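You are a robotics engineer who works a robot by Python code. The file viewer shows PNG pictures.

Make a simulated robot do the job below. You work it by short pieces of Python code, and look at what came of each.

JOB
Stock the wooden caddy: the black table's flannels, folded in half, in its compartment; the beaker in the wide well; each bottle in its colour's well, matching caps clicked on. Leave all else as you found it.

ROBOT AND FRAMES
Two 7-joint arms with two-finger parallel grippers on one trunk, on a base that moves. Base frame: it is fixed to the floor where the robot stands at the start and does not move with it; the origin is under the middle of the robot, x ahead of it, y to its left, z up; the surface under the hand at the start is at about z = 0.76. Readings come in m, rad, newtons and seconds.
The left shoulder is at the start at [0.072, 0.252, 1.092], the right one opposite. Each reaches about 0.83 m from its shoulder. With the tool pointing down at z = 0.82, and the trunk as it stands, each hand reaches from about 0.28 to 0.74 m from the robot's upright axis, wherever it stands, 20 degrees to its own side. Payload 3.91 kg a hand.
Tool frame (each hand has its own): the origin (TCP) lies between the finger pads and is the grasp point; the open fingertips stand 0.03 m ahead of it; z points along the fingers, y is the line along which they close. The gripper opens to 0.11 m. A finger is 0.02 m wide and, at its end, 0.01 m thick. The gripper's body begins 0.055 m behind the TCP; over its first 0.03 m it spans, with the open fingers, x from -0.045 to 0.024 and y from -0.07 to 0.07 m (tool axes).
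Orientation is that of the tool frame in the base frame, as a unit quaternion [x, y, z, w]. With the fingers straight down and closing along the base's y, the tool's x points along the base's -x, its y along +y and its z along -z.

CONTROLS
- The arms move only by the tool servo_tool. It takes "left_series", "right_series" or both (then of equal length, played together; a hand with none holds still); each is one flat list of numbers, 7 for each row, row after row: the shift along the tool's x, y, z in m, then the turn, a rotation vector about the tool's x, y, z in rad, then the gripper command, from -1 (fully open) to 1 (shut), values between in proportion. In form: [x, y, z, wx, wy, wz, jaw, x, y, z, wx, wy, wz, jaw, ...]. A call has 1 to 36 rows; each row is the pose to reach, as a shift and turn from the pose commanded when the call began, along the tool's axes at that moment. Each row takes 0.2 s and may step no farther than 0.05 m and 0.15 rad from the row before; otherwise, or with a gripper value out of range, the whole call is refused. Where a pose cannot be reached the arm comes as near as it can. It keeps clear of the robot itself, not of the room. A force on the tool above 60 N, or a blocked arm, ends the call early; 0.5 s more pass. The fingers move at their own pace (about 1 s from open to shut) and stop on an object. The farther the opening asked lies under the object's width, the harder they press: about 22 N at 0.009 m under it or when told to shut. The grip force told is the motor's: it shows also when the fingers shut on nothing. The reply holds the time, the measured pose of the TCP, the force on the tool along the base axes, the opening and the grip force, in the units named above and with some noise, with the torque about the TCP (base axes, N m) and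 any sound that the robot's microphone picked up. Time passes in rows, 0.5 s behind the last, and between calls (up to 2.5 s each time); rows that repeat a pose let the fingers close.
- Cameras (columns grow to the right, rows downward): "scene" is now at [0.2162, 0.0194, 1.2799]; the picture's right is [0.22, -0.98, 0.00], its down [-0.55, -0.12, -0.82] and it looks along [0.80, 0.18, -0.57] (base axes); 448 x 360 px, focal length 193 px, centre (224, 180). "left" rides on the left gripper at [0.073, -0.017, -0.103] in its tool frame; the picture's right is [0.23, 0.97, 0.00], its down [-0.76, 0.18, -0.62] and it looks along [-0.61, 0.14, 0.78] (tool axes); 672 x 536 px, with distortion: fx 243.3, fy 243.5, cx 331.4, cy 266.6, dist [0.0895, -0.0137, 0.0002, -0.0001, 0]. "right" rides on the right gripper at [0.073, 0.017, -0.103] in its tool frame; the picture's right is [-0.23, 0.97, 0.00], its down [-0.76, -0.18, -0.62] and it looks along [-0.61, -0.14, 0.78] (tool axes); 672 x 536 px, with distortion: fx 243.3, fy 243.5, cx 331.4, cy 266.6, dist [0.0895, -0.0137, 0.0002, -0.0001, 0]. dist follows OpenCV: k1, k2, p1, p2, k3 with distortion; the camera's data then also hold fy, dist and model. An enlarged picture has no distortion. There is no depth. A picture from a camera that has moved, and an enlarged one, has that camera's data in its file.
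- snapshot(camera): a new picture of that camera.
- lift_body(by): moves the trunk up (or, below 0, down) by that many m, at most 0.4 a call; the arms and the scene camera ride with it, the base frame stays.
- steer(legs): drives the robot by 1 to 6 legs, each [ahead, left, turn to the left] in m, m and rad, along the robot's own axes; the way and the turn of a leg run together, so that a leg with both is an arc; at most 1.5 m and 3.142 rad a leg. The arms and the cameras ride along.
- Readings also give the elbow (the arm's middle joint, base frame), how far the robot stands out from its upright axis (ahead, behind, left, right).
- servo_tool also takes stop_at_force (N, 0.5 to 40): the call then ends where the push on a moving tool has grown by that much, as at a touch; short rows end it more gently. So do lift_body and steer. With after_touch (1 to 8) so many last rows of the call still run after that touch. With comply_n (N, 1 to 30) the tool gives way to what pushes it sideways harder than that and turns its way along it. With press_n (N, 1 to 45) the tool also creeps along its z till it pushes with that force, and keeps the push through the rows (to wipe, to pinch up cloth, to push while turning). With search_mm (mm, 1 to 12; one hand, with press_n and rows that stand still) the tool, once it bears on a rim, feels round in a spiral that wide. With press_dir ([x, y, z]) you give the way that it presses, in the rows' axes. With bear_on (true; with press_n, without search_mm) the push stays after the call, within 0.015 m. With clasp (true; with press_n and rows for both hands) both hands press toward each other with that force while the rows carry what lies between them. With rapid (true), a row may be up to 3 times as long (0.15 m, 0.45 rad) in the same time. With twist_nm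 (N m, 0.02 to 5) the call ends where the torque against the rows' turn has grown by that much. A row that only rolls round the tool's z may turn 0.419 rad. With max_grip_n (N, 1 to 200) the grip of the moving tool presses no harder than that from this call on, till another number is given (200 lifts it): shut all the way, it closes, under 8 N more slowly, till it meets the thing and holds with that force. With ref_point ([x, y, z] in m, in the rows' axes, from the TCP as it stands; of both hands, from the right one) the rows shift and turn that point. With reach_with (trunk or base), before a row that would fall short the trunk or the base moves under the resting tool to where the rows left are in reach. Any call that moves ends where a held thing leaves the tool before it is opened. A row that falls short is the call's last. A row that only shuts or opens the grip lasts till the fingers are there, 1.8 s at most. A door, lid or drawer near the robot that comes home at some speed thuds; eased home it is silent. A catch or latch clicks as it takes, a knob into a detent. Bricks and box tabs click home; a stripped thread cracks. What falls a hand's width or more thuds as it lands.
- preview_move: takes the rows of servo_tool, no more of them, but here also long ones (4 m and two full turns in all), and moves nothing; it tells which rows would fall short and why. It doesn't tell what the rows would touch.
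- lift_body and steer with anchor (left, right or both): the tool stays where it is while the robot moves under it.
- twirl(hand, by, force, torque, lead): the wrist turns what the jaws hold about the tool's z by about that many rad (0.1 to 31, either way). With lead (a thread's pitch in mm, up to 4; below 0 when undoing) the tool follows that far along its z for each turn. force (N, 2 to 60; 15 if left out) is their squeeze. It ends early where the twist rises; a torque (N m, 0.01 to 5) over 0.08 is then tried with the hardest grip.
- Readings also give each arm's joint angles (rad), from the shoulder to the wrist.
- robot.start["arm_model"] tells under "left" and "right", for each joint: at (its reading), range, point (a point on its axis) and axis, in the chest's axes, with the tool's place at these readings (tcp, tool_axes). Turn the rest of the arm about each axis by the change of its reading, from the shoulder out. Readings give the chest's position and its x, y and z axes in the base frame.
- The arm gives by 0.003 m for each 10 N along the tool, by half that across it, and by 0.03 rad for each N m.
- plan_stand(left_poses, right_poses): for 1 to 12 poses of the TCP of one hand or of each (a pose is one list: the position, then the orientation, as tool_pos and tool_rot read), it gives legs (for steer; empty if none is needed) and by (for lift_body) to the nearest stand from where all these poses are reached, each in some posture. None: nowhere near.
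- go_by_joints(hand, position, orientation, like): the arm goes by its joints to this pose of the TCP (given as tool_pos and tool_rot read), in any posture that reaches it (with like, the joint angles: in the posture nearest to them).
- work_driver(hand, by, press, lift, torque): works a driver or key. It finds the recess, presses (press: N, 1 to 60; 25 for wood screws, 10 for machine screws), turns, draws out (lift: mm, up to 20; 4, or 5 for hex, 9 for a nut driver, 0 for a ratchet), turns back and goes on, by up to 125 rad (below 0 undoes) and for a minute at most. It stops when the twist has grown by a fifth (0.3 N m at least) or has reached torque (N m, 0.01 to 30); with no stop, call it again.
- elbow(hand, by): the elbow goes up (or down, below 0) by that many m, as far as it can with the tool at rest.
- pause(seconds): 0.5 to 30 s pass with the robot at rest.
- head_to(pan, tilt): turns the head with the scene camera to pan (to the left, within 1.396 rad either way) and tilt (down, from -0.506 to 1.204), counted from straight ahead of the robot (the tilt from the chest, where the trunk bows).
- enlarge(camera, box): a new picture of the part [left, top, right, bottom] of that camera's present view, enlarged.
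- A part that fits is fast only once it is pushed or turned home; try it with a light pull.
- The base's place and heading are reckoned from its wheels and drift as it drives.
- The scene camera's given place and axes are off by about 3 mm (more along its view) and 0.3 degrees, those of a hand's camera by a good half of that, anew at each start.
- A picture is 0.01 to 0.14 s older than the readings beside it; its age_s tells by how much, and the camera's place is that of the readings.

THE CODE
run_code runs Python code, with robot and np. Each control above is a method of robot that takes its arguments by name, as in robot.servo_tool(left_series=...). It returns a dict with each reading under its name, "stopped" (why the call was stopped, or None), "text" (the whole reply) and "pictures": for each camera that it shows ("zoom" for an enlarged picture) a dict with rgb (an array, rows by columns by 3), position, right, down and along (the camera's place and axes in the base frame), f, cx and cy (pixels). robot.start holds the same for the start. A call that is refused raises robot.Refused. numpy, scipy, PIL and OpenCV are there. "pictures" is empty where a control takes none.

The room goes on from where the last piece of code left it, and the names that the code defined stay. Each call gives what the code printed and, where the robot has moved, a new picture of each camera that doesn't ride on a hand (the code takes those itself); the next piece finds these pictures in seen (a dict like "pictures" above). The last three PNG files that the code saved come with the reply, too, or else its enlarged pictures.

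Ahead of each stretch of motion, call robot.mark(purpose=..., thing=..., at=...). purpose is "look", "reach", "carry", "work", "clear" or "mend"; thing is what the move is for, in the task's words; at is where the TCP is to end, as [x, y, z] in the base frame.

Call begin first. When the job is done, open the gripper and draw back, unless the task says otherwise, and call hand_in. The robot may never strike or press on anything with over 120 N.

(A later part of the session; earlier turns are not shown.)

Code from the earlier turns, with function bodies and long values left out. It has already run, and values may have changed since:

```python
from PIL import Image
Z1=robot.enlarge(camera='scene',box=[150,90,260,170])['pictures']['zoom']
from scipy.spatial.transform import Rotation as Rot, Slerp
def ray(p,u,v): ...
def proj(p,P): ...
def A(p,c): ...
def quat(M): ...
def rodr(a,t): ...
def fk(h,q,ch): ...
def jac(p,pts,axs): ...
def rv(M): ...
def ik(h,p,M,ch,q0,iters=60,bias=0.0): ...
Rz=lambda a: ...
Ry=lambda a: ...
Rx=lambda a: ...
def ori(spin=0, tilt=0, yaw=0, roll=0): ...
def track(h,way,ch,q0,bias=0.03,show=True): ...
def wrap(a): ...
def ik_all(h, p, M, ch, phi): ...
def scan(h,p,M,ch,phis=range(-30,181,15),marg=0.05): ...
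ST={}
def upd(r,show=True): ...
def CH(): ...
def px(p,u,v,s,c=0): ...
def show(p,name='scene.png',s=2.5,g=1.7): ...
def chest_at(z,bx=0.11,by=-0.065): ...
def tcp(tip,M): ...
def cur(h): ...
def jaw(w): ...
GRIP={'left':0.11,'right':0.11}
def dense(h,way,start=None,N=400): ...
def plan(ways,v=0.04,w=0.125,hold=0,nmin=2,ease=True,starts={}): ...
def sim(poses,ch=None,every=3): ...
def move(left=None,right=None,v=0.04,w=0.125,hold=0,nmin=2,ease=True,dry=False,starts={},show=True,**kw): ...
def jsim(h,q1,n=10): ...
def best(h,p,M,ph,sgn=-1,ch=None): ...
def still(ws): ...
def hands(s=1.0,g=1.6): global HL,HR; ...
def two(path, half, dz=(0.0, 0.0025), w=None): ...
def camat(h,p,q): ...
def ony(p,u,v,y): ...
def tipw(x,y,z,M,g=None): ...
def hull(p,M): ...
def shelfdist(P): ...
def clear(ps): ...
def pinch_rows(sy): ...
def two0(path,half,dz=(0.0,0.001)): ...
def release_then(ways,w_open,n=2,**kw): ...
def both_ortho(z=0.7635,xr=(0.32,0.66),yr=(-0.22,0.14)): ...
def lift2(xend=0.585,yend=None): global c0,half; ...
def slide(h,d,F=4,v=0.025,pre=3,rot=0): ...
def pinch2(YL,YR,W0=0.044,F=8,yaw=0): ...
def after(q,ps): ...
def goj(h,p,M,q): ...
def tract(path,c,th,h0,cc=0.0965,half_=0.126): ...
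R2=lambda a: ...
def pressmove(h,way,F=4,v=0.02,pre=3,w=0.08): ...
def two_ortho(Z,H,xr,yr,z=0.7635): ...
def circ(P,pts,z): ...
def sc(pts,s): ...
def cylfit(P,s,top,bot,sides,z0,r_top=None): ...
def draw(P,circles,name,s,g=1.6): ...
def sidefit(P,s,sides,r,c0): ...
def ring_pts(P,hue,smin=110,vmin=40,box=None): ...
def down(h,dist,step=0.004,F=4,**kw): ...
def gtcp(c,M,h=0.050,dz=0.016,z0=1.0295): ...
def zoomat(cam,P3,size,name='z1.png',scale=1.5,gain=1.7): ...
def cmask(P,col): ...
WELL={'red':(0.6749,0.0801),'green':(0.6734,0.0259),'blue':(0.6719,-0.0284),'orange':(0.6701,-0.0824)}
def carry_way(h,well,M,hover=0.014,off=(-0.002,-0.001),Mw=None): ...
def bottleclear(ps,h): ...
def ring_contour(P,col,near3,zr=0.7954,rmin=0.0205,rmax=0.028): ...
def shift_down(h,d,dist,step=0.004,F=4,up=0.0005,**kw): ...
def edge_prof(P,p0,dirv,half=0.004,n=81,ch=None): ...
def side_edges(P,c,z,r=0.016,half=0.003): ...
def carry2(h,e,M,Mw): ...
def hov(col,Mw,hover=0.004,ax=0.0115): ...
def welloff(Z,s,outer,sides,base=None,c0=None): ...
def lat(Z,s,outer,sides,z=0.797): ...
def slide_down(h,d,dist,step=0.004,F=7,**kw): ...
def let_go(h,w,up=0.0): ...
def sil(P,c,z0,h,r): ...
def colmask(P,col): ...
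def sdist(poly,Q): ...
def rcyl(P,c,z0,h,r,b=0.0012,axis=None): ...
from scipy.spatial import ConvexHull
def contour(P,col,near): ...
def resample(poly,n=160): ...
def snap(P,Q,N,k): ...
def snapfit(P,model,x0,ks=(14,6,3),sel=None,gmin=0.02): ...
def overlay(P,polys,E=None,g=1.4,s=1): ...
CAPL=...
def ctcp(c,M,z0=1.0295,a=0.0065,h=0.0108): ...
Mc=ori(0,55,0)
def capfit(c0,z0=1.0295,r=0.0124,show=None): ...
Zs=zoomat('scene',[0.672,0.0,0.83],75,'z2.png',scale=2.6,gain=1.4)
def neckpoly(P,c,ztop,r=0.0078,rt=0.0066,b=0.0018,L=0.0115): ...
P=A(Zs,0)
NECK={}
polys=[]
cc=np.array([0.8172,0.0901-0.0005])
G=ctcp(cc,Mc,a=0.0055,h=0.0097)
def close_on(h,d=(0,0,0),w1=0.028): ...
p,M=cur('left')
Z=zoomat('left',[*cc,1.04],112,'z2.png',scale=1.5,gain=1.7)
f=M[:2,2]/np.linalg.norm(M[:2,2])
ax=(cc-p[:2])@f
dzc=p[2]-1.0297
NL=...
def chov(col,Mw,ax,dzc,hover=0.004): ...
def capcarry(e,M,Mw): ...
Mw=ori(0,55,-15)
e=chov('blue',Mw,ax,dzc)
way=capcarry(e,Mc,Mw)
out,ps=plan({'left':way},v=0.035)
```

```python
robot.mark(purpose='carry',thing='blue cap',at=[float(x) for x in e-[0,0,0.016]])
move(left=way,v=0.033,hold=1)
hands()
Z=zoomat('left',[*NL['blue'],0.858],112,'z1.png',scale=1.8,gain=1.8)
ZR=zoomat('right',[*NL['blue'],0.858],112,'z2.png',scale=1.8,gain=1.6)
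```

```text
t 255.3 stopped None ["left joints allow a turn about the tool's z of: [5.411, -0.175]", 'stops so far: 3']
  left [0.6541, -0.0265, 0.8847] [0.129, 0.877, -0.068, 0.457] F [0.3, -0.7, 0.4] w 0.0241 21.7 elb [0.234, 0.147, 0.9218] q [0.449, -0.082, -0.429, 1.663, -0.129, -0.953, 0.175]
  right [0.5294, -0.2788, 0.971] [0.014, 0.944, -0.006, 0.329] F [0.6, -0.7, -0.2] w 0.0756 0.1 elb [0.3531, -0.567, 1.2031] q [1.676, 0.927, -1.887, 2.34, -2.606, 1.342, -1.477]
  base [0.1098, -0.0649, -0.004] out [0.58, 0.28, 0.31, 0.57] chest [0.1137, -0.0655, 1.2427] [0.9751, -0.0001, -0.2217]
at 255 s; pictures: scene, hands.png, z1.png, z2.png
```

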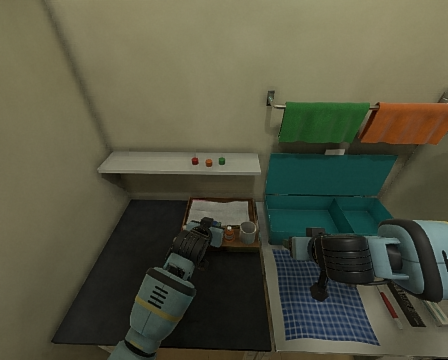

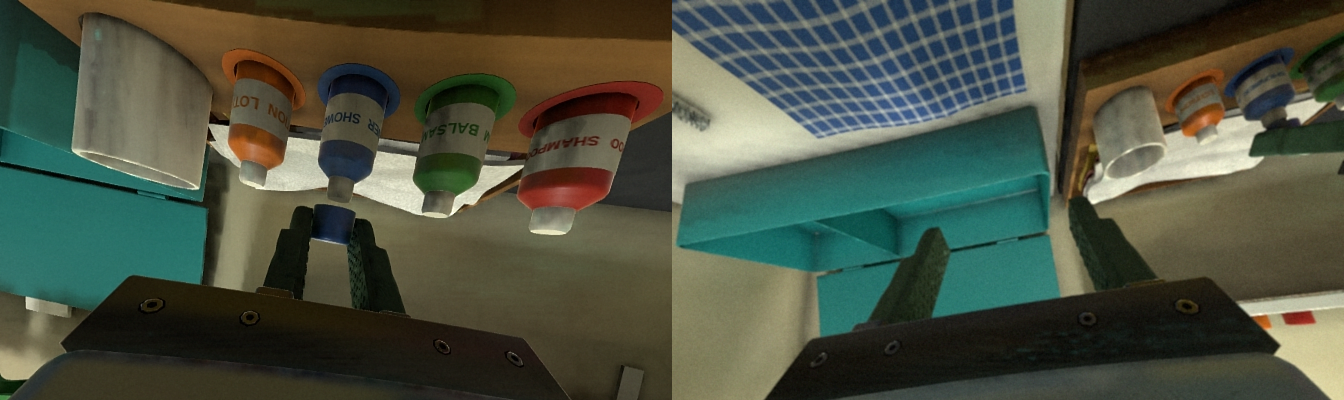

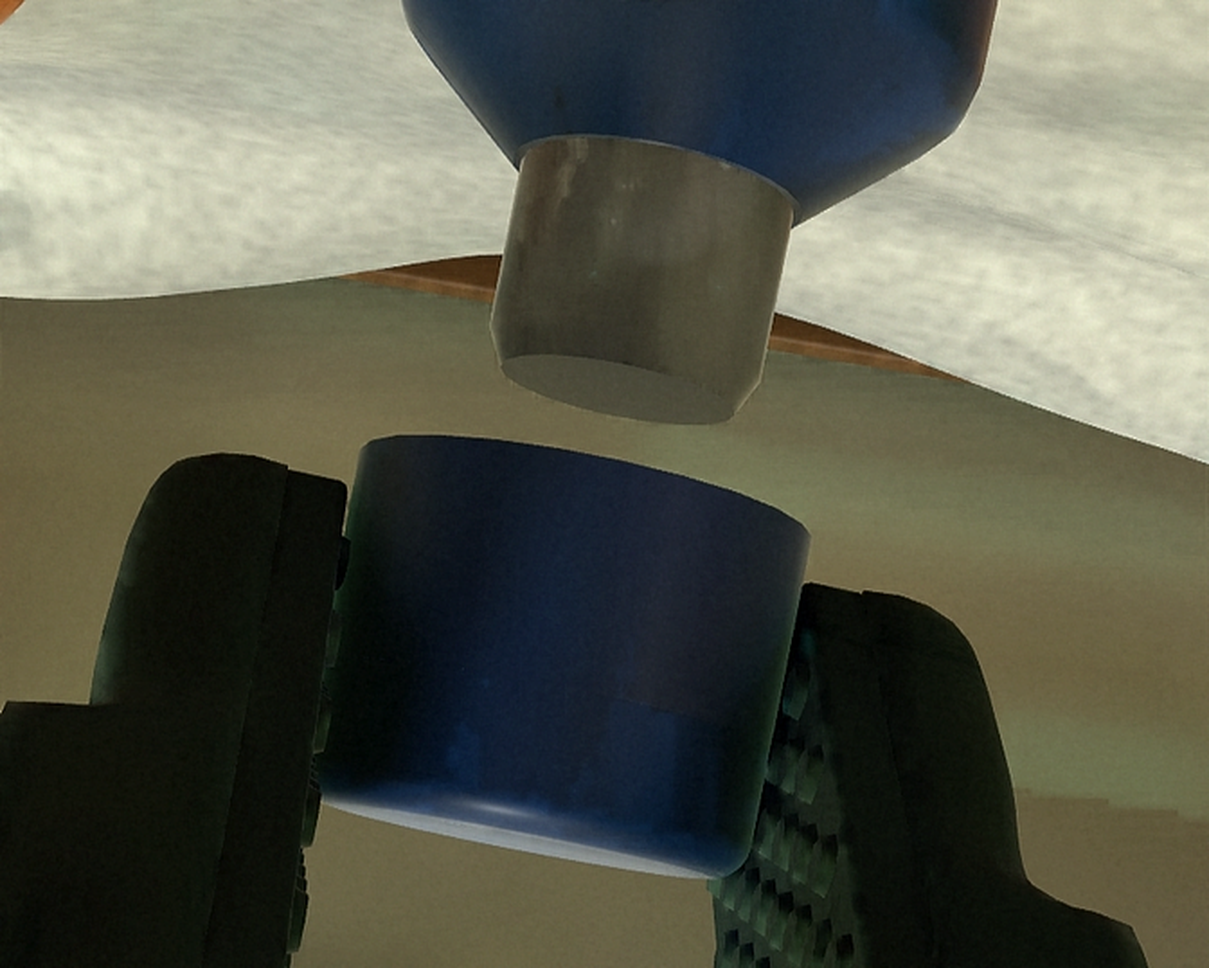

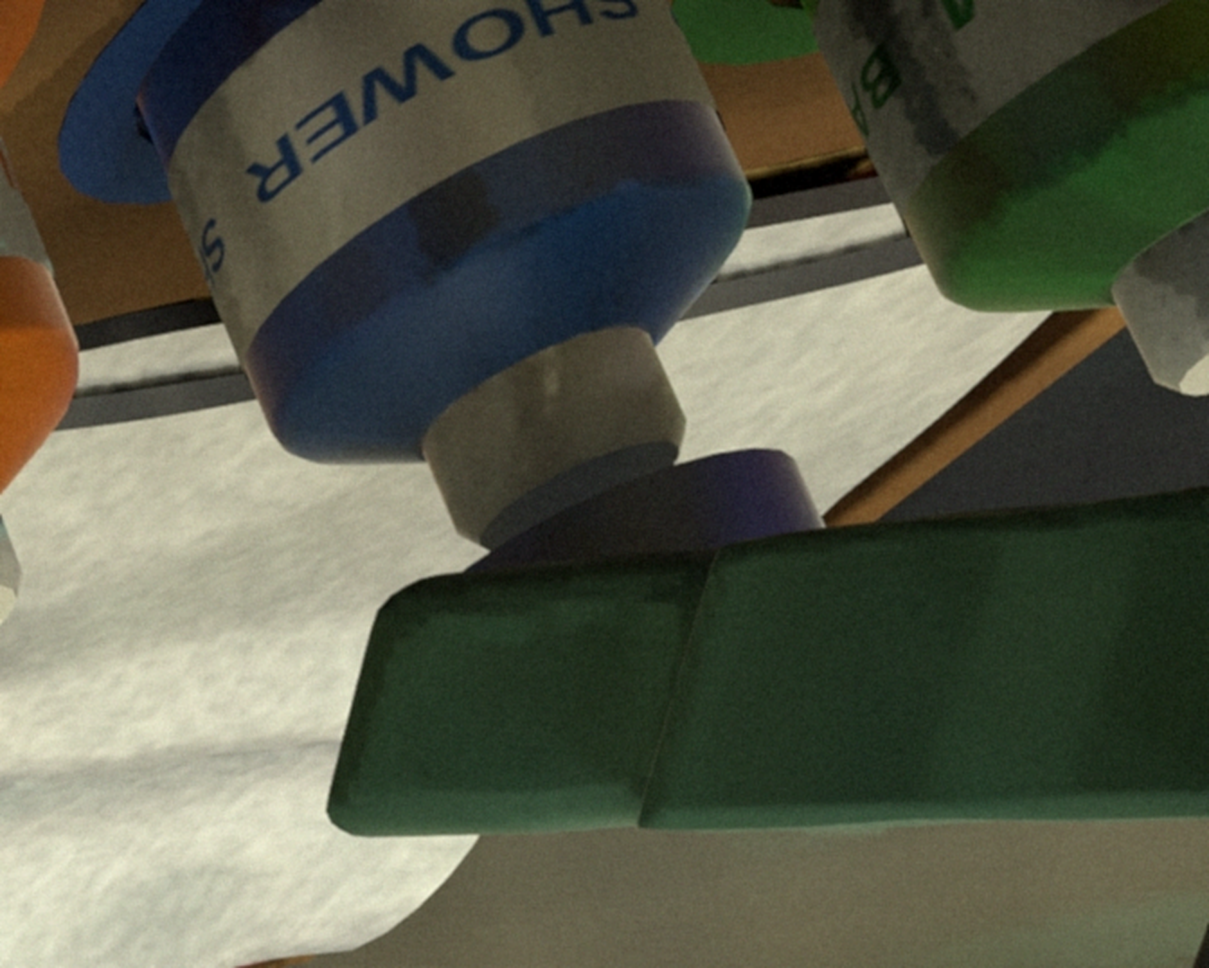

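```python
def bearing(P,s,pts):
    o=np.array(P['position']); return np.array([np.arctan2(*ray(P,u,v)[1][1::-1]) for u,v in sc(pts,s)])
def two_sides(P,s,Ls,Rs):
    a,b=bearing(P,s,Ls),bearing(P,s,Rs); return (a.mean()+b.mean())/2,abs(a.mean()-b.mean())/2,a,b
o=np.array(Z['position'])
cm,ch_,a,b=two_sides(Z,1.8,[(360,455),(349,520)],[(808,545),(800,590)]); print(a,b)
nm,nh,a,b=two_sides(Z,1.8,[(518,180),(501,260),(492,315)],[(790,230),(775,310),(763,370)]); print(a,b)
Dn=np.linalg.norm(NL['blue']-o[:2]); print('neck dist',Dn,'r neck',Dn*np.sin(nh),'r cap at same dist',Dn*np.sin(ch_),'ratio',np.sin(ch_)/np.sin(nh),'lateral shift needed',Dn*(nm-cm),'neck seen at',o[:2]+Dn*np.array([np.cos(nm),np.sin(nm)]))
n1=np.array([-np.sin(nm),np.cos(nm)]); d1=Dn*(nm-cm)
oR=np.array(ZR['position']); DR=np.linalg.norm(NL['blue']+[0.003,0.0015]-oR[:2])
nmR,nhR,a,b=two_sides(ZR,1.8,[(425,457),(452,518)],[(658,352),(682,410)]); print(a,b,'r neck (right cam)',DR*np.sin(nhR))
cb=bearing(ZR,1.8,[(797,470),(821,519)]); print(cb)
for rc in (0.0122,0.0124):
    cmR=cb.mean()-np.arcsin(rc/DR); n2=np.array([-np.sin(nmR),np.cos(nmR)]); d2=DR*(nmR-cmR)
    print(rc,d2,np.linalg.solve(np.array([n1,n2]),[d1,d2]))
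# heights
for name,pts in(('neck top',[(502,365),(540,354),(600,358),(660,372),(715,392),(736,412),(700,424),(640,419),(580,406),(530,389)]),('cap rim',[(375,440),(430,435),(510,440),(600,455),(690,477),(765,503),(800,522)])):
    for z in np.arange(0.851,0.860,0.001):
        k=circ(Z,sc(pts,1.8),z)
        if np.linalg.norm(k[:2]-NL['blue'])<0.006: print(name,round(z,4),k)
```

```text
[-0.2649 -0.2646] [-0.0941 -0.0939]
[-0.2257 -0.2265 -0.2261] [-0.1227 -0.1227 -0.1229]
neck dist 0.14485613552763313 r neck 0.007480984102077486 r cap at same dist 0.012348148495417462 ratio 1.650604830451164 lateral shift needed 0.0007179992283667625 neck seen at [ 0.6704 -0.0305]
[0.6905 0.6905] [0.7337 0.7332] r neck (right cam) 0.0074991786703780955
[0.7455 0.7455]
0.0122 0.0004930580120625601 [0.0001 0.0007]
0.0124 0.0006931820738789691 [-0.0002  0.0008]
neck top 0.852 [ 0.6755 -0.0314  0.0066]
neck top 0.853 [ 0.671  -0.0306  0.0064]
neck top 0.854 [ 0.6666 -0.0299  0.0062]
cap rim 0.859 [ 0.6713 -0.0315  0.0125]
cap rim 0.86 [ 0.6658 -0.0305  0.012 ]
at 255 s; pictures: none, as the robot has not moved
```

```python
def press_cap(d,gap,F=18,extra=0.013):
    p,M=cur('left'); j=jaw(0.0); z1=gap+0.009
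    zs=[0.001]+list(np.linspace(0,z1,int(np.ceil(z1/0.004))+1)[1:])+list(z1+np.arange(0.0016,extra+1e-6,0.0016))
    rows=[float(x) for z in zs for x in (*(M.T@np.array([d[0],d[1],-z])),0,0,0,j)]
    r=robot.servo_tool(left_series=rows,stop_at_force=F); upd(r); print('moved',np.round(cur('left')[0]-p,4),ST['left_torque']); return r
robot.mark(purpose='work',thing='blue cap',at=[float(x) for x in cur('left')[0]-[0,0,0.018]])
r=press_cap((0.0,0.0007),0.0062)
print(r['text'])
hands()
Z=zoomat('left',[*NL['blue'],0.846],112,'z1.png',scale=1.5,gain=2.0)
ZR=zoomat('right',[*NL['blue'],0.846],112,'z2.png',scale=1.5,gain=1.8)
```

```text
t 258.7 stopped stopped in row 13 (left hand): the force on the tool changed by as much as was asked; the commanded pose now lies on the row's line, as far along as the tool got ["left joints allow a turn about the tool's z of: [5.411, 0.0]", 'heard: snap', 'stops so far: 3', "stopped in row 13 (left hand): the force on the tool changed by as much as was asked; the commanded pose now lies on the row's line, as far along as the tool got"]
  left [0.6543, -0.0259, 0.8672] [0.128, 0.874, -0.071, 0.463] F [1.1, -0.5, 2.6] w 0.0241 22.2 elb [0.229, 0.1479, 0.9201] q [0.433, -0.077, -0.426, 1.621, -0.134, -0.88, 0.183]
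  right [0.5293, -0.2791, 0.9702] [0.015, 0.944, -0.006, 0.329] F [0.4, -0.7, -0.2] w 0.0756 0.1 elb [0.3531, -0.5669, 1.2021] q [1.674, 0.927, -1.887, 2.34, -2.608, 1.342, -1.475]
  base [0.1099, -0.0649, -0.004] out [0.58, 0.28, 0.31, 0.57] chest [0.1135, -0.0656, 1.2425] [0.975, -0.0002, -0.2221]
moved [ 0.0002  0.0006 -0.0175] [0.06, -0.11, 0.06]
time: 258.7
left_tool_pos: [0.6543, -0.0259, 0.8672]
left_tool_rot: [0.128, 0.874, -0.071, 0.463]
left_wrist_force: [1.1, -0.5, 2.6]
left_torque: [0.06, -0.11, 0.06]
left_width: 0.0241
left_finger_force: 22.2
left_joint angles: [0.433, -0.077, -0.426, 1.621, -0.134, -0.88, 0.183]
left_elbow: [0.229, 0.1479, 0.9201]
right_tool_pos: [0.5293, -0.2791, 0.9702]
right_tool_rot: [0.015, 0.944, -0.006, 0.329]
right_wrist_force: [0.4, -0.7, -0.2]
right_torque: [0.08, 0.04, 0.06]
right_width: 0.0756
right_finger_force: 0.1
right_joint angles: [1.674, 0.927, -1.887, 2.34, -2.608, 1.342, -1.475]
right_elbow: [0.3531, -0.5669, 1.2021]
left joints allow a turn about the tool's z of: [5.411, 0.0]
trunk travel left (down, up): [-0.491, 0.023]
robot x, y, heading: [0.1099, -0.0649, -0.004]
stands out: [0.58, 0.28, 0.31, 0.57]
chest position: [0.1135, -0.0656, 1.2425]
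chest axes: [[0.975, -0.0002, -0.2221], [0.0002, 1.0, 0.0], [0.2221, 0.0, 0.975]]
head pan, tilt: [0.0, 0.679]
heard: snap
stops so far: 3
stopped in row 13 (left hand): the force on the tool changed by as much as was asked; the commanded pose now lies on the row's line, as far along as the tool got
at 259 s; pictures: scene, hands.png, z1.png, z2.png
```

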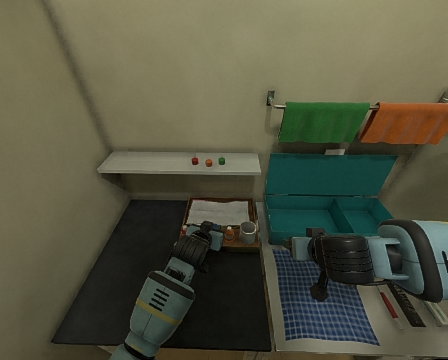

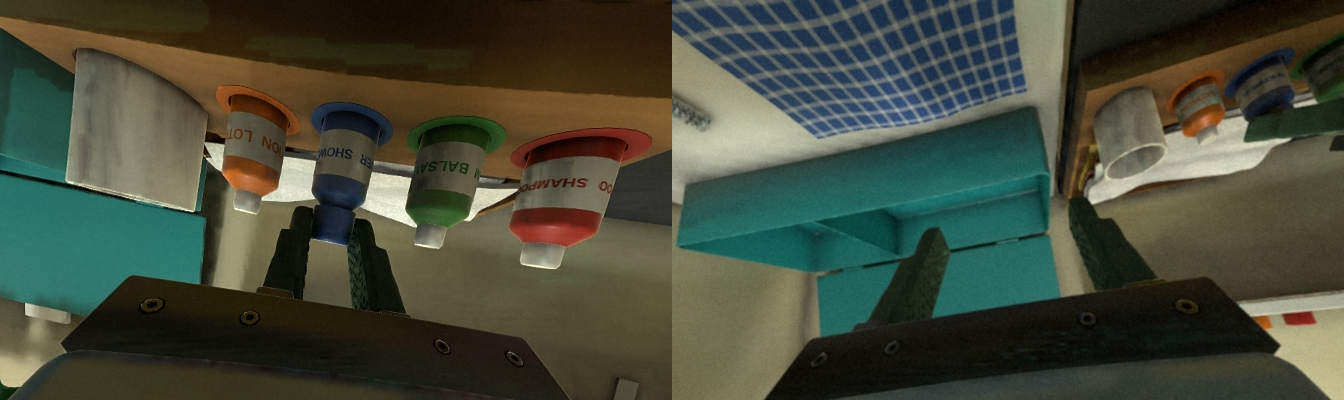

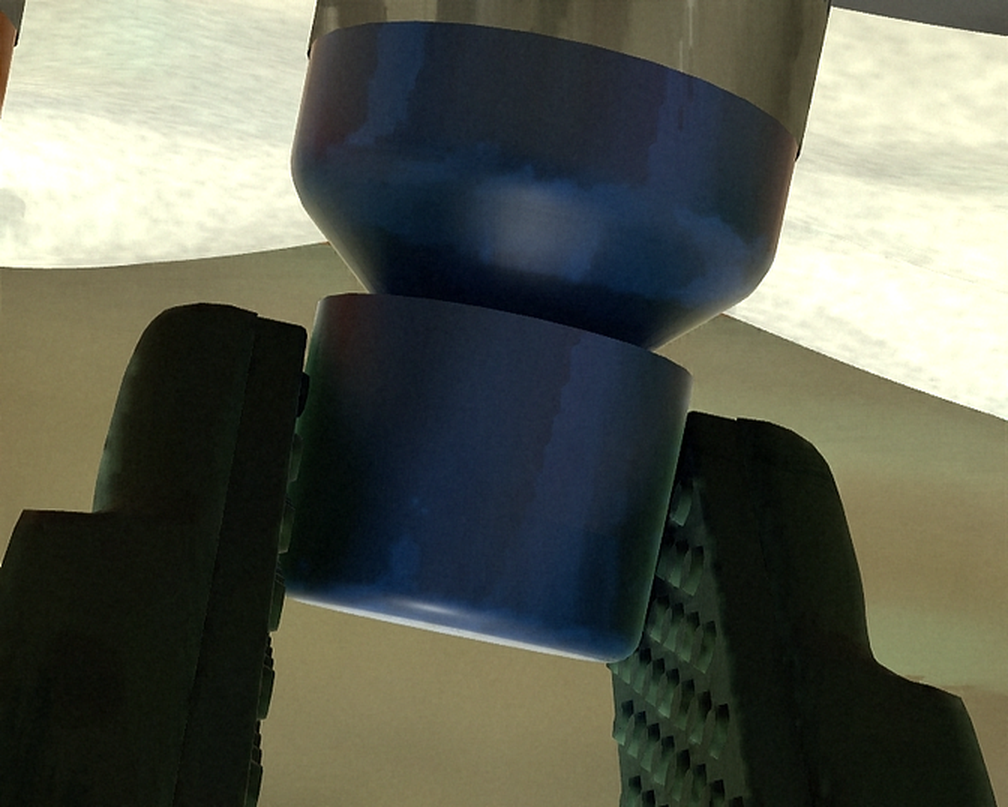

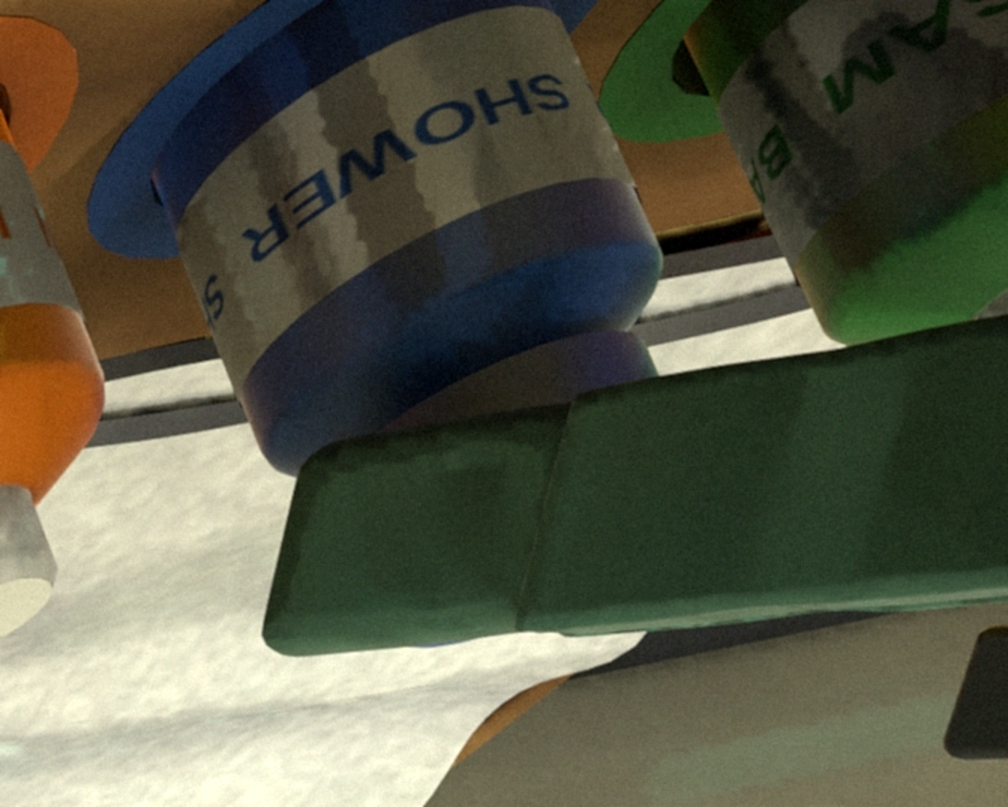

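```python
def pull_check(col,up=0.006):
    global Z0,Z1
    p,M=cur('left'); hands(); Z0=zoomat('left',[*NL[col],0.825],200,None)
    rows=[float(x) for z in (up/2,up) for x in (*(M.T@np.array([0,0,z])),0,0,0,jaw(0))]
    r=robot.servo_tool(left_series=rows); upd(r,False); print('pull',np.round(cur('left')[0]-p,4),ST['left_wrist_force'],[l for l in r['text'].split('\n') if 'heard' in l],r['stopped'])
    hands(); Z1=zoomat('left',[*NL[col],0.825+up],200,None)
    Image.fromarray(np.clip(np.hstack([Z0['rgb'],Z1['rgb']])*2.0,0,255).astype(np.uint8)).save('z1.png'); return p
P_seat=pull_check('blue')
```

```text
pull [-0.0009  0.      0.0046] [0.0, -0.7, -0.2] [] None
at 259 s; pictures: scene, hands.png, z1.png
```

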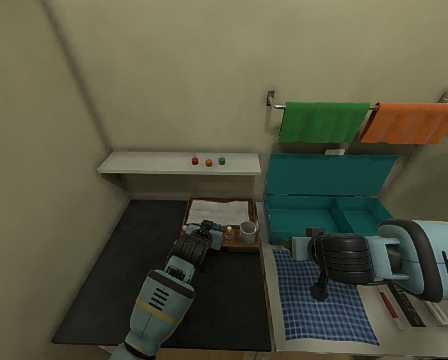

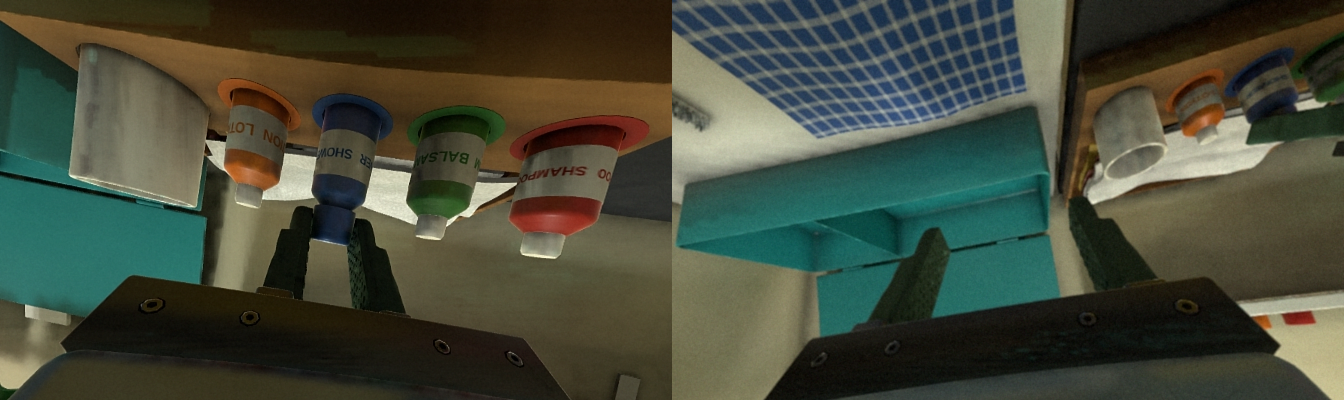

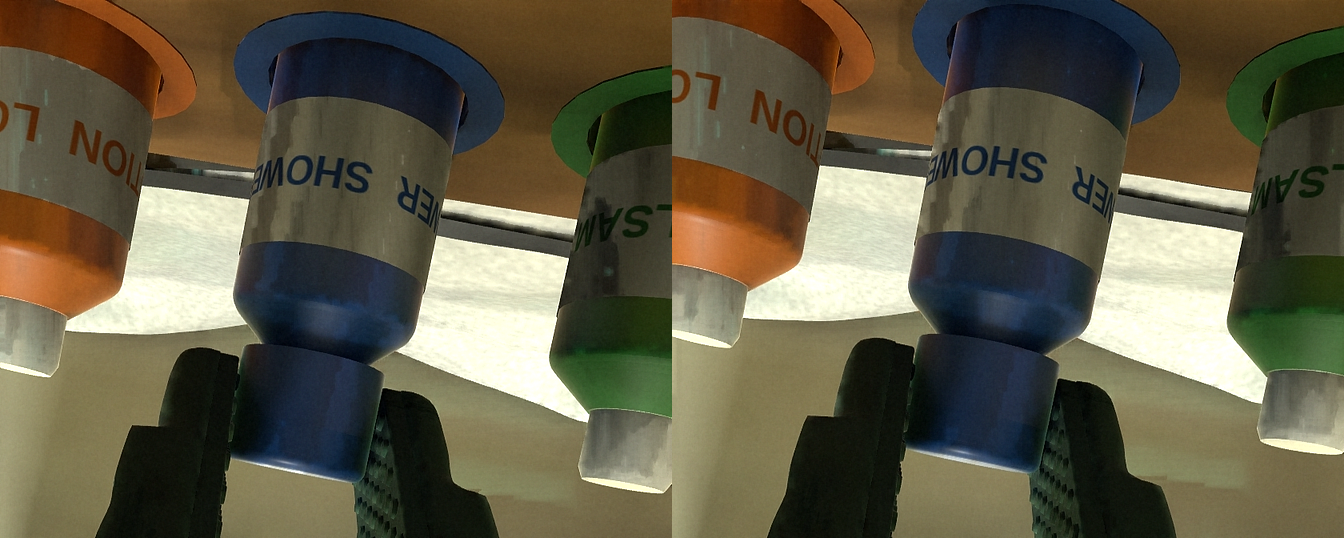

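```python
def set_back(P_seat,w=0.034):
    p,M=cur('left'); d=M.T@np.array([0,0,P_seat[2]-p[2]-0.0003])
    rows=[*(d*0.6),0,0,0,jaw(0),*d,0,0,0,jaw(0),*d,0,0,0,jaw(0)]+[*d,0,0,0,jaw(w)]*2
    r=robot.servo_tool(left_series=[float(x) for x in rows]); upd(r,False); GRIP['left']=w
    print('set back',ST['left_tool_pos'],ST['left_width'],ST['left_wrist_force'],[l for l in r['text'].split('\n') if 'heard' in l],r['stopped'])
def to_cap(col,Mw,Mc):
    p,M=cur('left'); G=ctcp(CAPL[col],Mc,a=0.007,h=0.0103); pre=G-0.05*Mc[:,2]
    Mm=Rot.from_rotvec(0.75*rv(Mc@Mw.T)).as_matrix()@Mw
    way=[(p-0.028*Mw[:,2]+[0,0,0.008],Mw,0.034),([0.635,p[1]*0.8+G[1]*0.2,0.96],Mw,0.035),([0.68,p[1]*0.25+G[1]*0.75,1.055],Mm,0.035),(pre,Mc,0.035)]
    out,ps=plan({'left':way+[(G,Mc)]}); sim(ps); clear(ps); t=robot.preview_move(**out)['text']; assert 'every row' in t,t
    robot.mark(purpose='reach',thing=col+' cap',at=[float(x) for x in G])
    move(left=way,v=0.04); hands()
robot.mark(purpose='clear',thing='blue cap',at=[float(x) for x in P_seat])
set_back(P_seat)
Mc=ori(0,55,0)
to_cap('red',Mw,Mc)
x,y=capfit(CAPL['red'],show='z1.png')
Zs=zoomat('scene',[0.672,0.0,0.83],75,'z2.png',scale=2.2,gain=1.4)
```

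```text
set back [0.6541, -0.0253, 0.8674] 0.034 [-0.1, -0.9, 0.3] [] None
sim left rows 11 err 0.000 q [ 1.02 -0.16 -0.22  1.32 -0.18 -1.19  0.24] elbow end [0.3868 0.1262 1.0293] ymax 0.153 zmin 0.917
left shelf-wrist 0.127 shelf-body 0.050 body zmin 0.850 y range -0.083 0.117
t 263.1 stopped None ["left joints allow a turn about the tool's z of: [4.887, -0.349]", 'stops so far: 3']
  left [0.7673, 0.0448, 1.0856] [0.011, 0.889, -0.008, 0.458] F [0.1, -0.6, 0.4] w 0.034 0.0 elb [0.3731, 0.123, 1.0151] q [0.955, -0.171, -0.225, 1.546, -0.192, -1.363, 0.215]
  right [0.5294, -0.279, 0.97] [0.014, 0.944, -0.006, 0.329] F [0.6, -0.9, -0.2] w 0.0756 0.0 elb [0.353, -0.5659, 1.2019] q [1.674, 0.925, -1.887, 2.34, -2.608, 1.34, -1.477]
  base [0.1098, -0.0649, -0.004] out [0.69, 0.28, 0.32, 0.57] chest [0.1137, -0.0656, 1.2427] [0.9751, -0.0001, -0.2217]
cap fit z fixed [0.8267 0.0416 0.0125 0.019 ] 0.38 r fixed [0.8256 0.0415 1.0298 0.0189] 0.31
at 263 s; pictures: scene, hands.png, z1.png, z2.png
```

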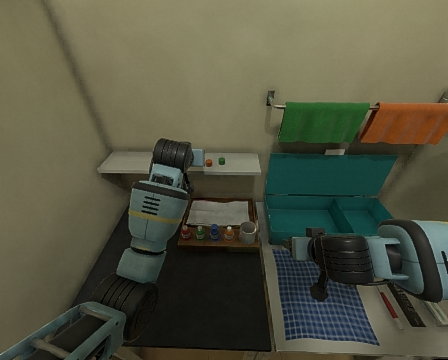

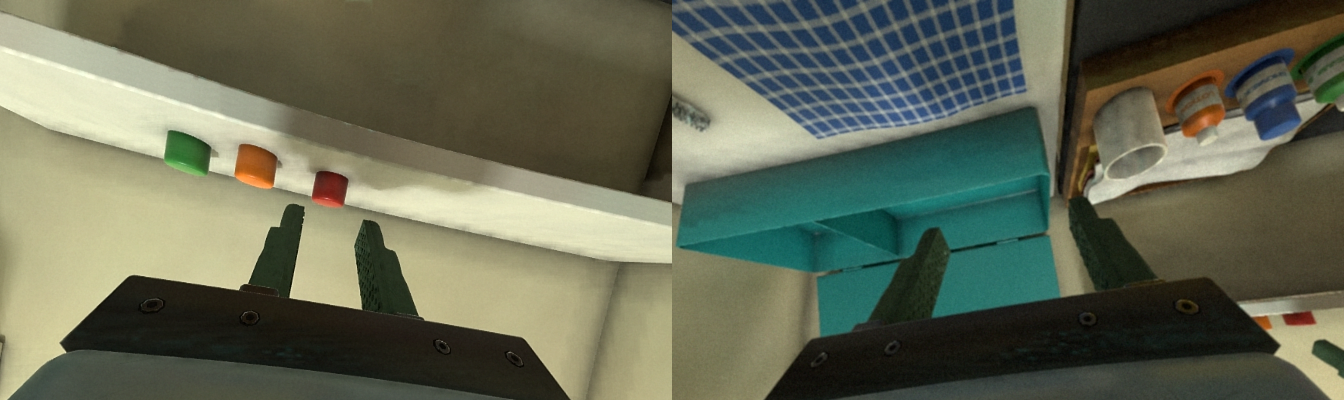

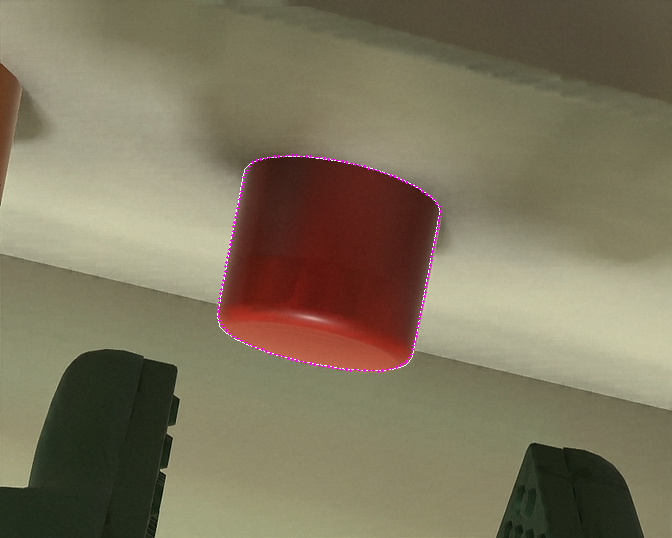

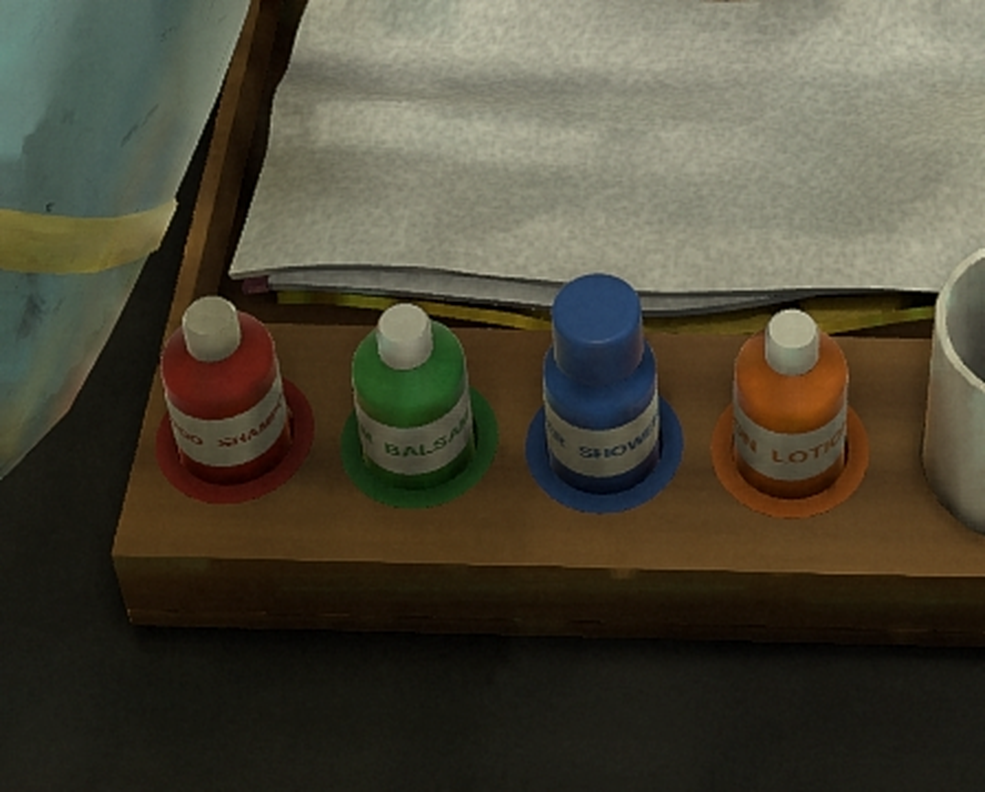

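```python
def take_cap(col,x,y,Mc,Mw):
    global Z,ZR,e
    c=0.5*(x[:2]+y[:2]); assert np.linalg.norm(c-CAPL[col])<0.004
    f=Mc[:2,2]/np.linalg.norm(Mc[:2,2]); n=np.array([-f[1],f[0]])
    G=ctcp(c-0.0004*n,Mc,a=0.0075,h=0.0103)
    move(left=[(G,Mc,0.034)],v=0.02,show=False)
    print('at',ST['left_tool_pos'],G,ST['left_wrist_force']); assert np.linalg.norm(np.array(ST['left_wrist_force'])-[0.1,-0.7,0.3])<2
    upd(robot.servo_tool(left_series=still([0.026,0,0])),False); GRIP['left']=0.0; print('closed',ST['left_width'],ST['left_tool_pos'],ST['left_wrist_force'])
    assert 0.023<ST['left_width']<0.0255
    p,M=cur('left'); ax=(c-p[:2])@f; dzc=p[2]-1.0297; print(ax,dzc)
    e=chov(col,Mw,ax,dzc,hover=0.003)+[0,0.0004,0]; way=capcarry(e,Mc,Mw)
    out,ps=plan({'left':way+[(e-[0,0,0.025],Mw)]},v=0.033); sim(ps); clear(ps); t=robot.preview_move(**out)['text']; assert 'every row' in t,t
    robot.mark(purpose='carry',thing=col+' cap',at=[float(v) for v in e-[0,0,0.017]])
    move(left=way,v=0.033,hold=1); hands()
    Z=zoomat('left',[*NL[col],0.858],112,'z1.png',scale=1.8,gain=1.8)
Mw=ori(0,55,0)
take_cap('red',x,y,Mc,Mw)
```

```text
at [0.8088, 0.0413, 1.057] [0.8091 0.0417 1.057 ] [0.1, -0.6, 0.4]
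closed 0.0239 [0.8089, 0.0425, 1.0571] [0.0, -0.6, 0.4]
0.017256778981689112 0.02739999999999987
sim left rows 12 err 0.000 q [ 0.37 -0.03 -0.28  1.7  -0.25 -0.92  0.3 ] elbow end [0.2093 0.1667 0.9135] ymax 0.167 zmin 0.913
left shelf-wrist 0.139 shelf-body 0.063 body zmin 0.831 y range -0.027 0.151
t 268.2 stopped None ["left joints allow a turn about the tool's z of: [5.411, -0.175]", 'stops so far: 3']
  left [0.6575, 0.0779, 0.8839] [0.014, 0.886, -0.005, 0.464] F [-0.2, -0.6, 0.6] w 0.0239 21.8 elb [0.215, 0.1671, 0.9149] q [0.384, -0.031, -0.284, 1.754, -0.244, -0.986, 0.293]
  right [0.5294, -0.2791, 0.9702] [0.014, 0.944, -0.006, 0.329] F [0.7, -0.8, -0.3] w 0.0756 0.0 elb [0.3531, -0.566, 1.2029] q [1.67, 0.925, -1.888, 2.339, -2.609, 1.339, -1.475]
  base [0.1098, -0.0649, -0.004] out [0.58, 0.28, 0.31, 0.57] chest [0.1133, -0.0656, 1.2431] [0.9756, -0.0001, -0.2194]
at 268 s; pictures: scene, hands.png, z1.png
```

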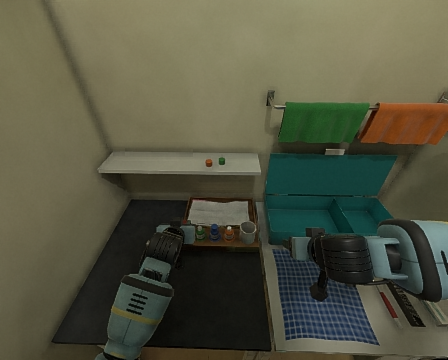

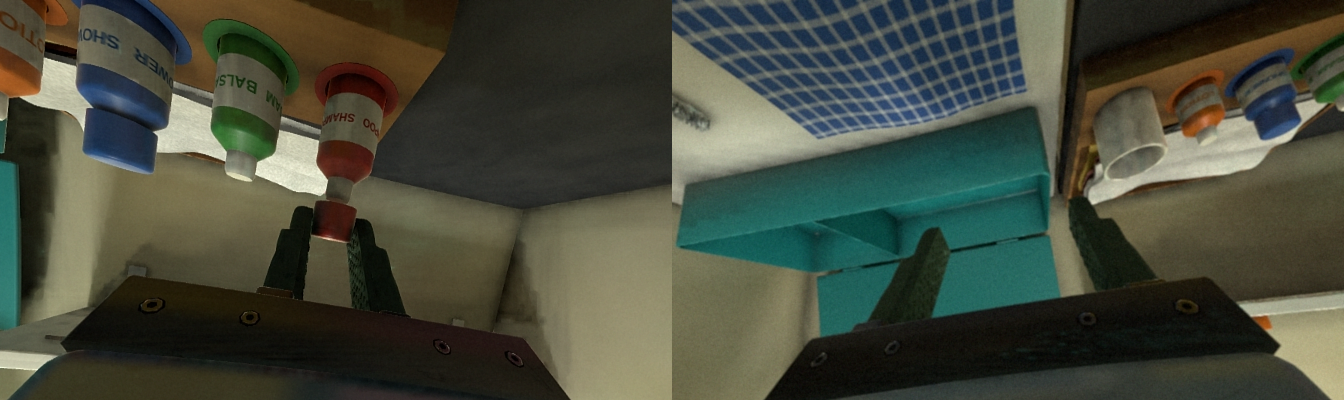

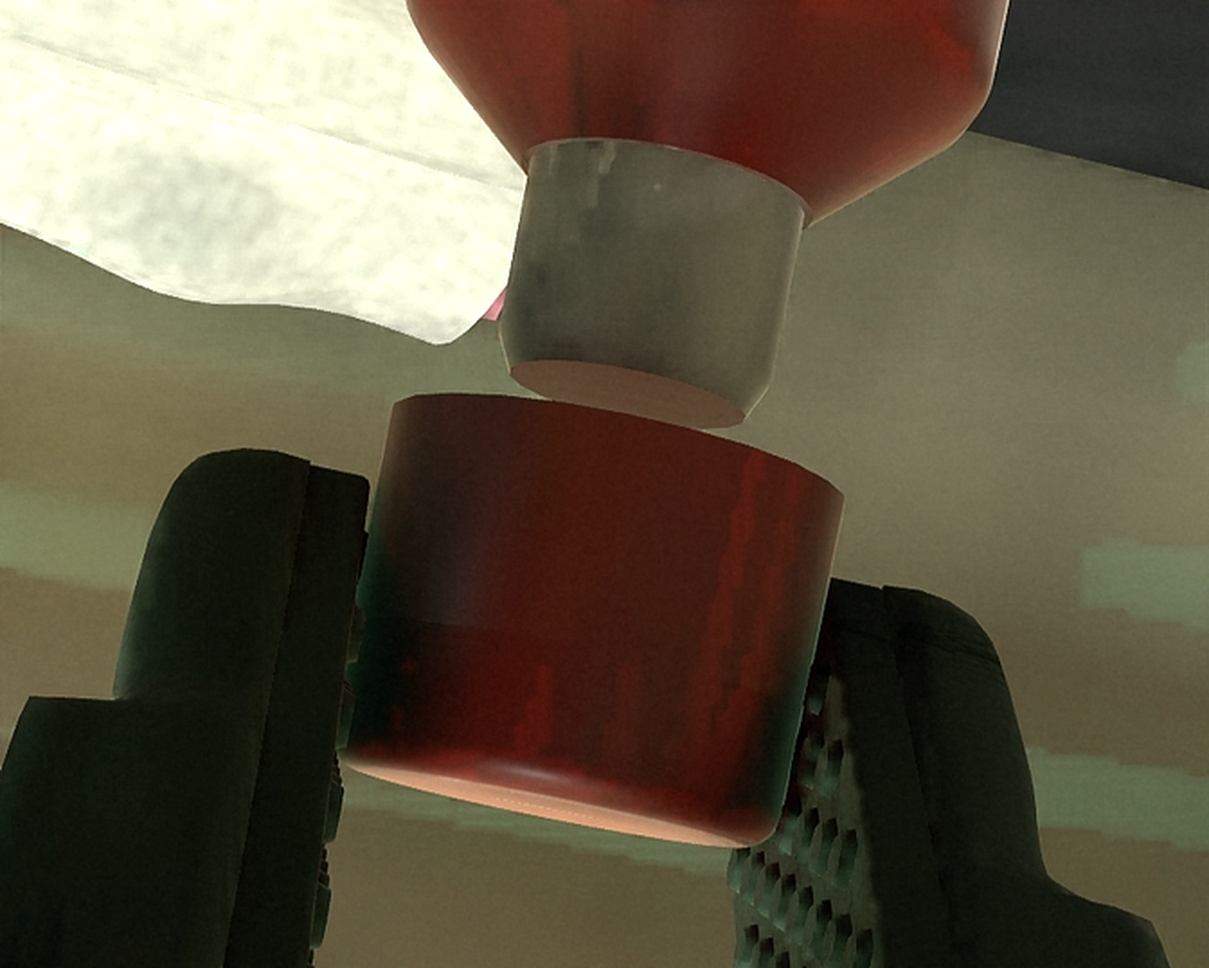

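```python
def capoff(Z,col,cl,cr,nl,nr,rim=None,top=None,s=1.8):
    o=np.array(Z['position']); cm,ch_,a,b=two_sides(Z,s,cl,cr); nm,nh,a2,b2=two_sides(Z,s,nl,nr)
    Dn=0.00748/np.sin(nh); Dc=0.01235/np.sin(ch_); u=lambda t:np.array([np.cos(t),np.sin(t)])
    N_=o[:2]+Dn*u(nm); C_=o[:2]+Dc*u(cm); p,M=cur('left'); f=M[:2,2]/np.linalg.norm(M[:2,2])
    print('spread',np.ptp(a),np.ptp(b),np.ptp(a2),np.ptp(b2)); print('neck',N_,'expected',NL[col],'cap',C_,'ahead of TCP %.4f'%((C_-p[:2])@f),'shift',N_-C_)
    for name,pts,c in(('rim',rim,C_),('top',top,N_)):
        if pts:
            zs=np.arange(0.848,0.865,0.0002); k=[np.linalg.norm(circ(Z,sc(pts,s),z)[:2]-c) for z in zs]; z=zs[int(np.argmin(k))]; print(name,round(z,4),circ(Z,sc(pts,s),z))
    return N_,C_
N_,C_=capoff(Z,'red',[(392,412),(381,475),(370,535)],[(843,505),(830,578),(815,650)],[(526,180),(507,283),(500,325)],[(802,232),(787,310),(774,375)],
  rim=[(412,396),(470,393),(550,401),(640,417),(720,438),(795,464),(835,488)],top=[(511,372),(545,360),(605,362),(670,378),(720,397),(744,418),(710,428),(530,391)])
```

```text
spread 0.00012521630989637922 0.0005496494522229389 0.000197743418357689 0.0005351938534265965
neck [0.6732 0.078 ] expected [0.6743 0.0778] cap [0.6736 0.078 ] ahead of TCP 0.0161 shift [-0.0004 -0.    ]
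rim 0.857 [0.6741 0.0774 0.0128]
top 0.8536 [0.6731 0.0778 0.0064]
at 268 s; pictures: none, as the robot has not moved
```

```python
def press_and_check(col,d,gap):
    robot.mark(purpose='work',thing=col+' cap',at=[float(v) for v in cur('left')[0]-[0,0,gap+0.0113]])
    r=press_cap(d,gap)
    if 'snap' in r['text'] or 'click' in r['text']: return pull_check(col)
    hands(); zoomat('left',[*NL[col],0.846],112,'z1.png',scale=1.5,gain=2.0); print('NO SNAP')
P_seat=press_and_check('red',(-0.0004,0.0),0.004)
```

```text
t 271.4 stopped stopped in row 13 (left hand): the force on the tool changed by as much as was asked; the commanded pose now lies on the row's line, as far along as the tool got ["left joints allow a turn about the tool's z of: [5.411, -0.175]", 'heard: snap', 'stops so far: 3', "stopped in row 13 (left hand): the force on the tool changed by as much as was asked; the commanded pose now lies on the row's line, as far along as the tool got"]
  left [0.6575, 0.077, 0.8691] [0.015, 0.883, -0.007, 0.469] F [1.0, -0.5, 2.3] w 0.0239 22.6 elb [0.21, 0.167, 0.914] q [0.37, -0.033, -0.283, 1.719, -0.257, -0.925, 0.307]
  right [0.5292, -0.2791, 0.9702] [0.014, 0.944, -0.006, 0.329] F [0.7, -0.8, -0.2] w 0.0756 0.1 elb [0.3529, -0.5661, 1.2021] q [1.672, 0.925, -1.888, 2.339, -2.609, 1.34, -1.475]
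  base [0.1099, -0.0649, -0.004] out [0.58, 0.28, 0.31, 0.57] chest [0.1133, -0.0656, 1.2429] [0.9754, -0.0002, -0.2203]
moved [ 0.     -0.0009 -0.0148] [0.02, -0.01, 0.07]
pull [-0.0008  0.0004  0.0053] [0.6, -0.5, -0.6] [] None
at 272 s; pictures: scene, hands.png, z1.png
```

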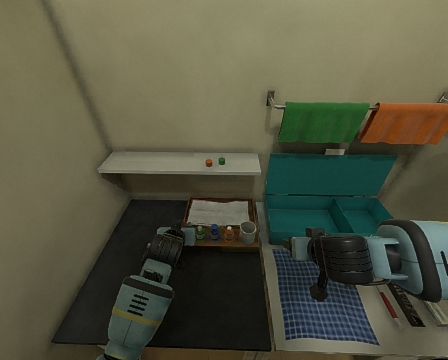

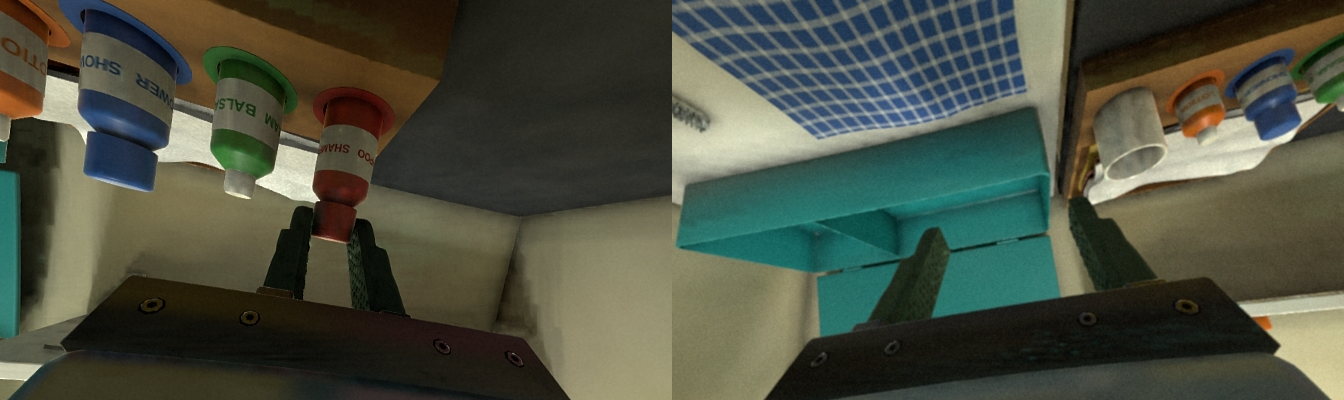

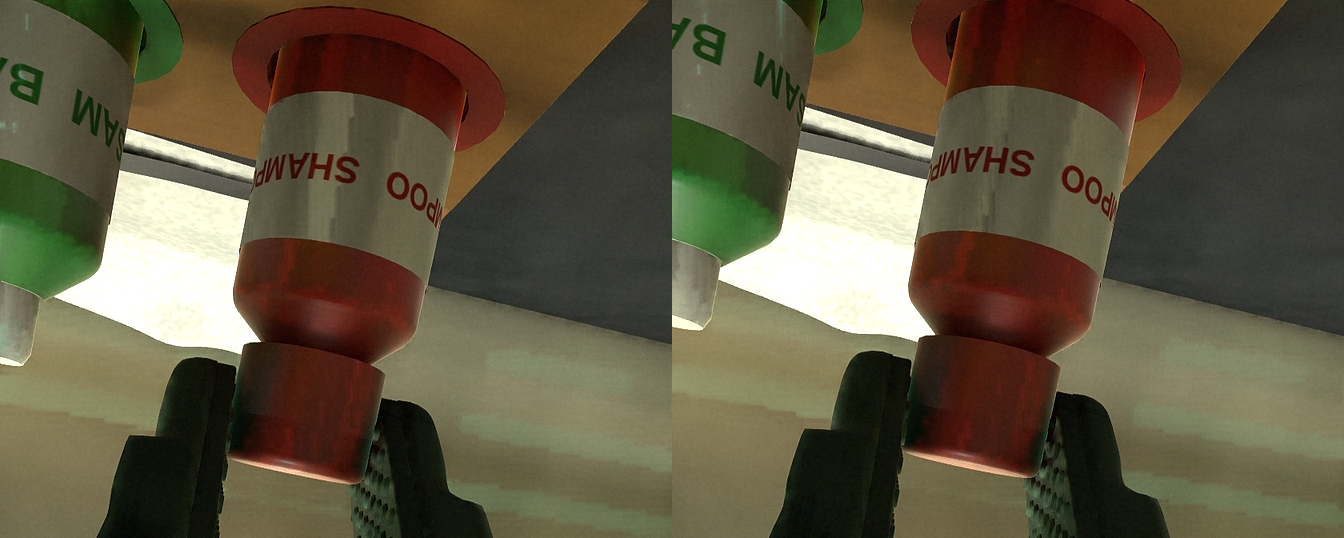

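```python
robot.mark(purpose='clear',thing='red cap',at=[float(v) for v in P_seat])
set_back(P_seat)
Mc=ori(0,55,-6)
to_cap('orange',Mw,Mc)
x,y=capfit(CAPL['orange'],show='z1.png')
Zs=zoomat('scene',[0.672,0.0,0.83],75,'z2.png',scale=2.2,gain=1.4)
```

```text
set back [0.657, 0.0773, 0.8687] 0.034 [0.1, -0.6, 0.3] [] None
sim left rows 11 err 0.000 q [ 1.   -0.22 -0.25  1.32 -0.16 -1.18  0.19] elbow end [0.3807 0.1064 1.0293] ymax 0.168 zmin 0.912
left shelf-wrist 0.133 shelf-body 0.051 body zmin 0.851 y range -0.073 0.150
t 276.0 stopped None ["left joints allow a turn about the tool's z of: [5.061, -0.175]", 'stops so far: 3']
  left [0.755, -0.0009, 1.0857] [0.06, 0.886, -0.028, 0.459] F [0.2, -0.8, 0.5] w 0.034 0.0 elb [0.371, 0.118, 1.015] q [0.951, -0.178, -0.312, 1.55, -0.138, -1.363, 0.216]
  right [0.5293, -0.2785, 0.9693] [0.014, 0.944, -0.006, 0.329] F [0.8, -0.8, -0.2] w 0.0756 0.0 elb [0.3529, -0.5661, 1.2021] q [1.669, 0.925, -1.89, 2.337, -2.611, 1.339, -1.475]
  base [0.1098, -0.0649, -0.004] out [0.68, 0.28, 0.32, 0.57] chest [0.1132, -0.0655, 1.2432] [0.9757, -0.0001, -0.2193]
cap fit z fixed [ 0.8149 -0.0099  0.0125  0.019 ] 0.36 r fixed [ 0.8141 -0.0098  1.0297  0.0189] 0.3
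at 276 s; pictures: scene, hands.png, z1.png, z2.png
```

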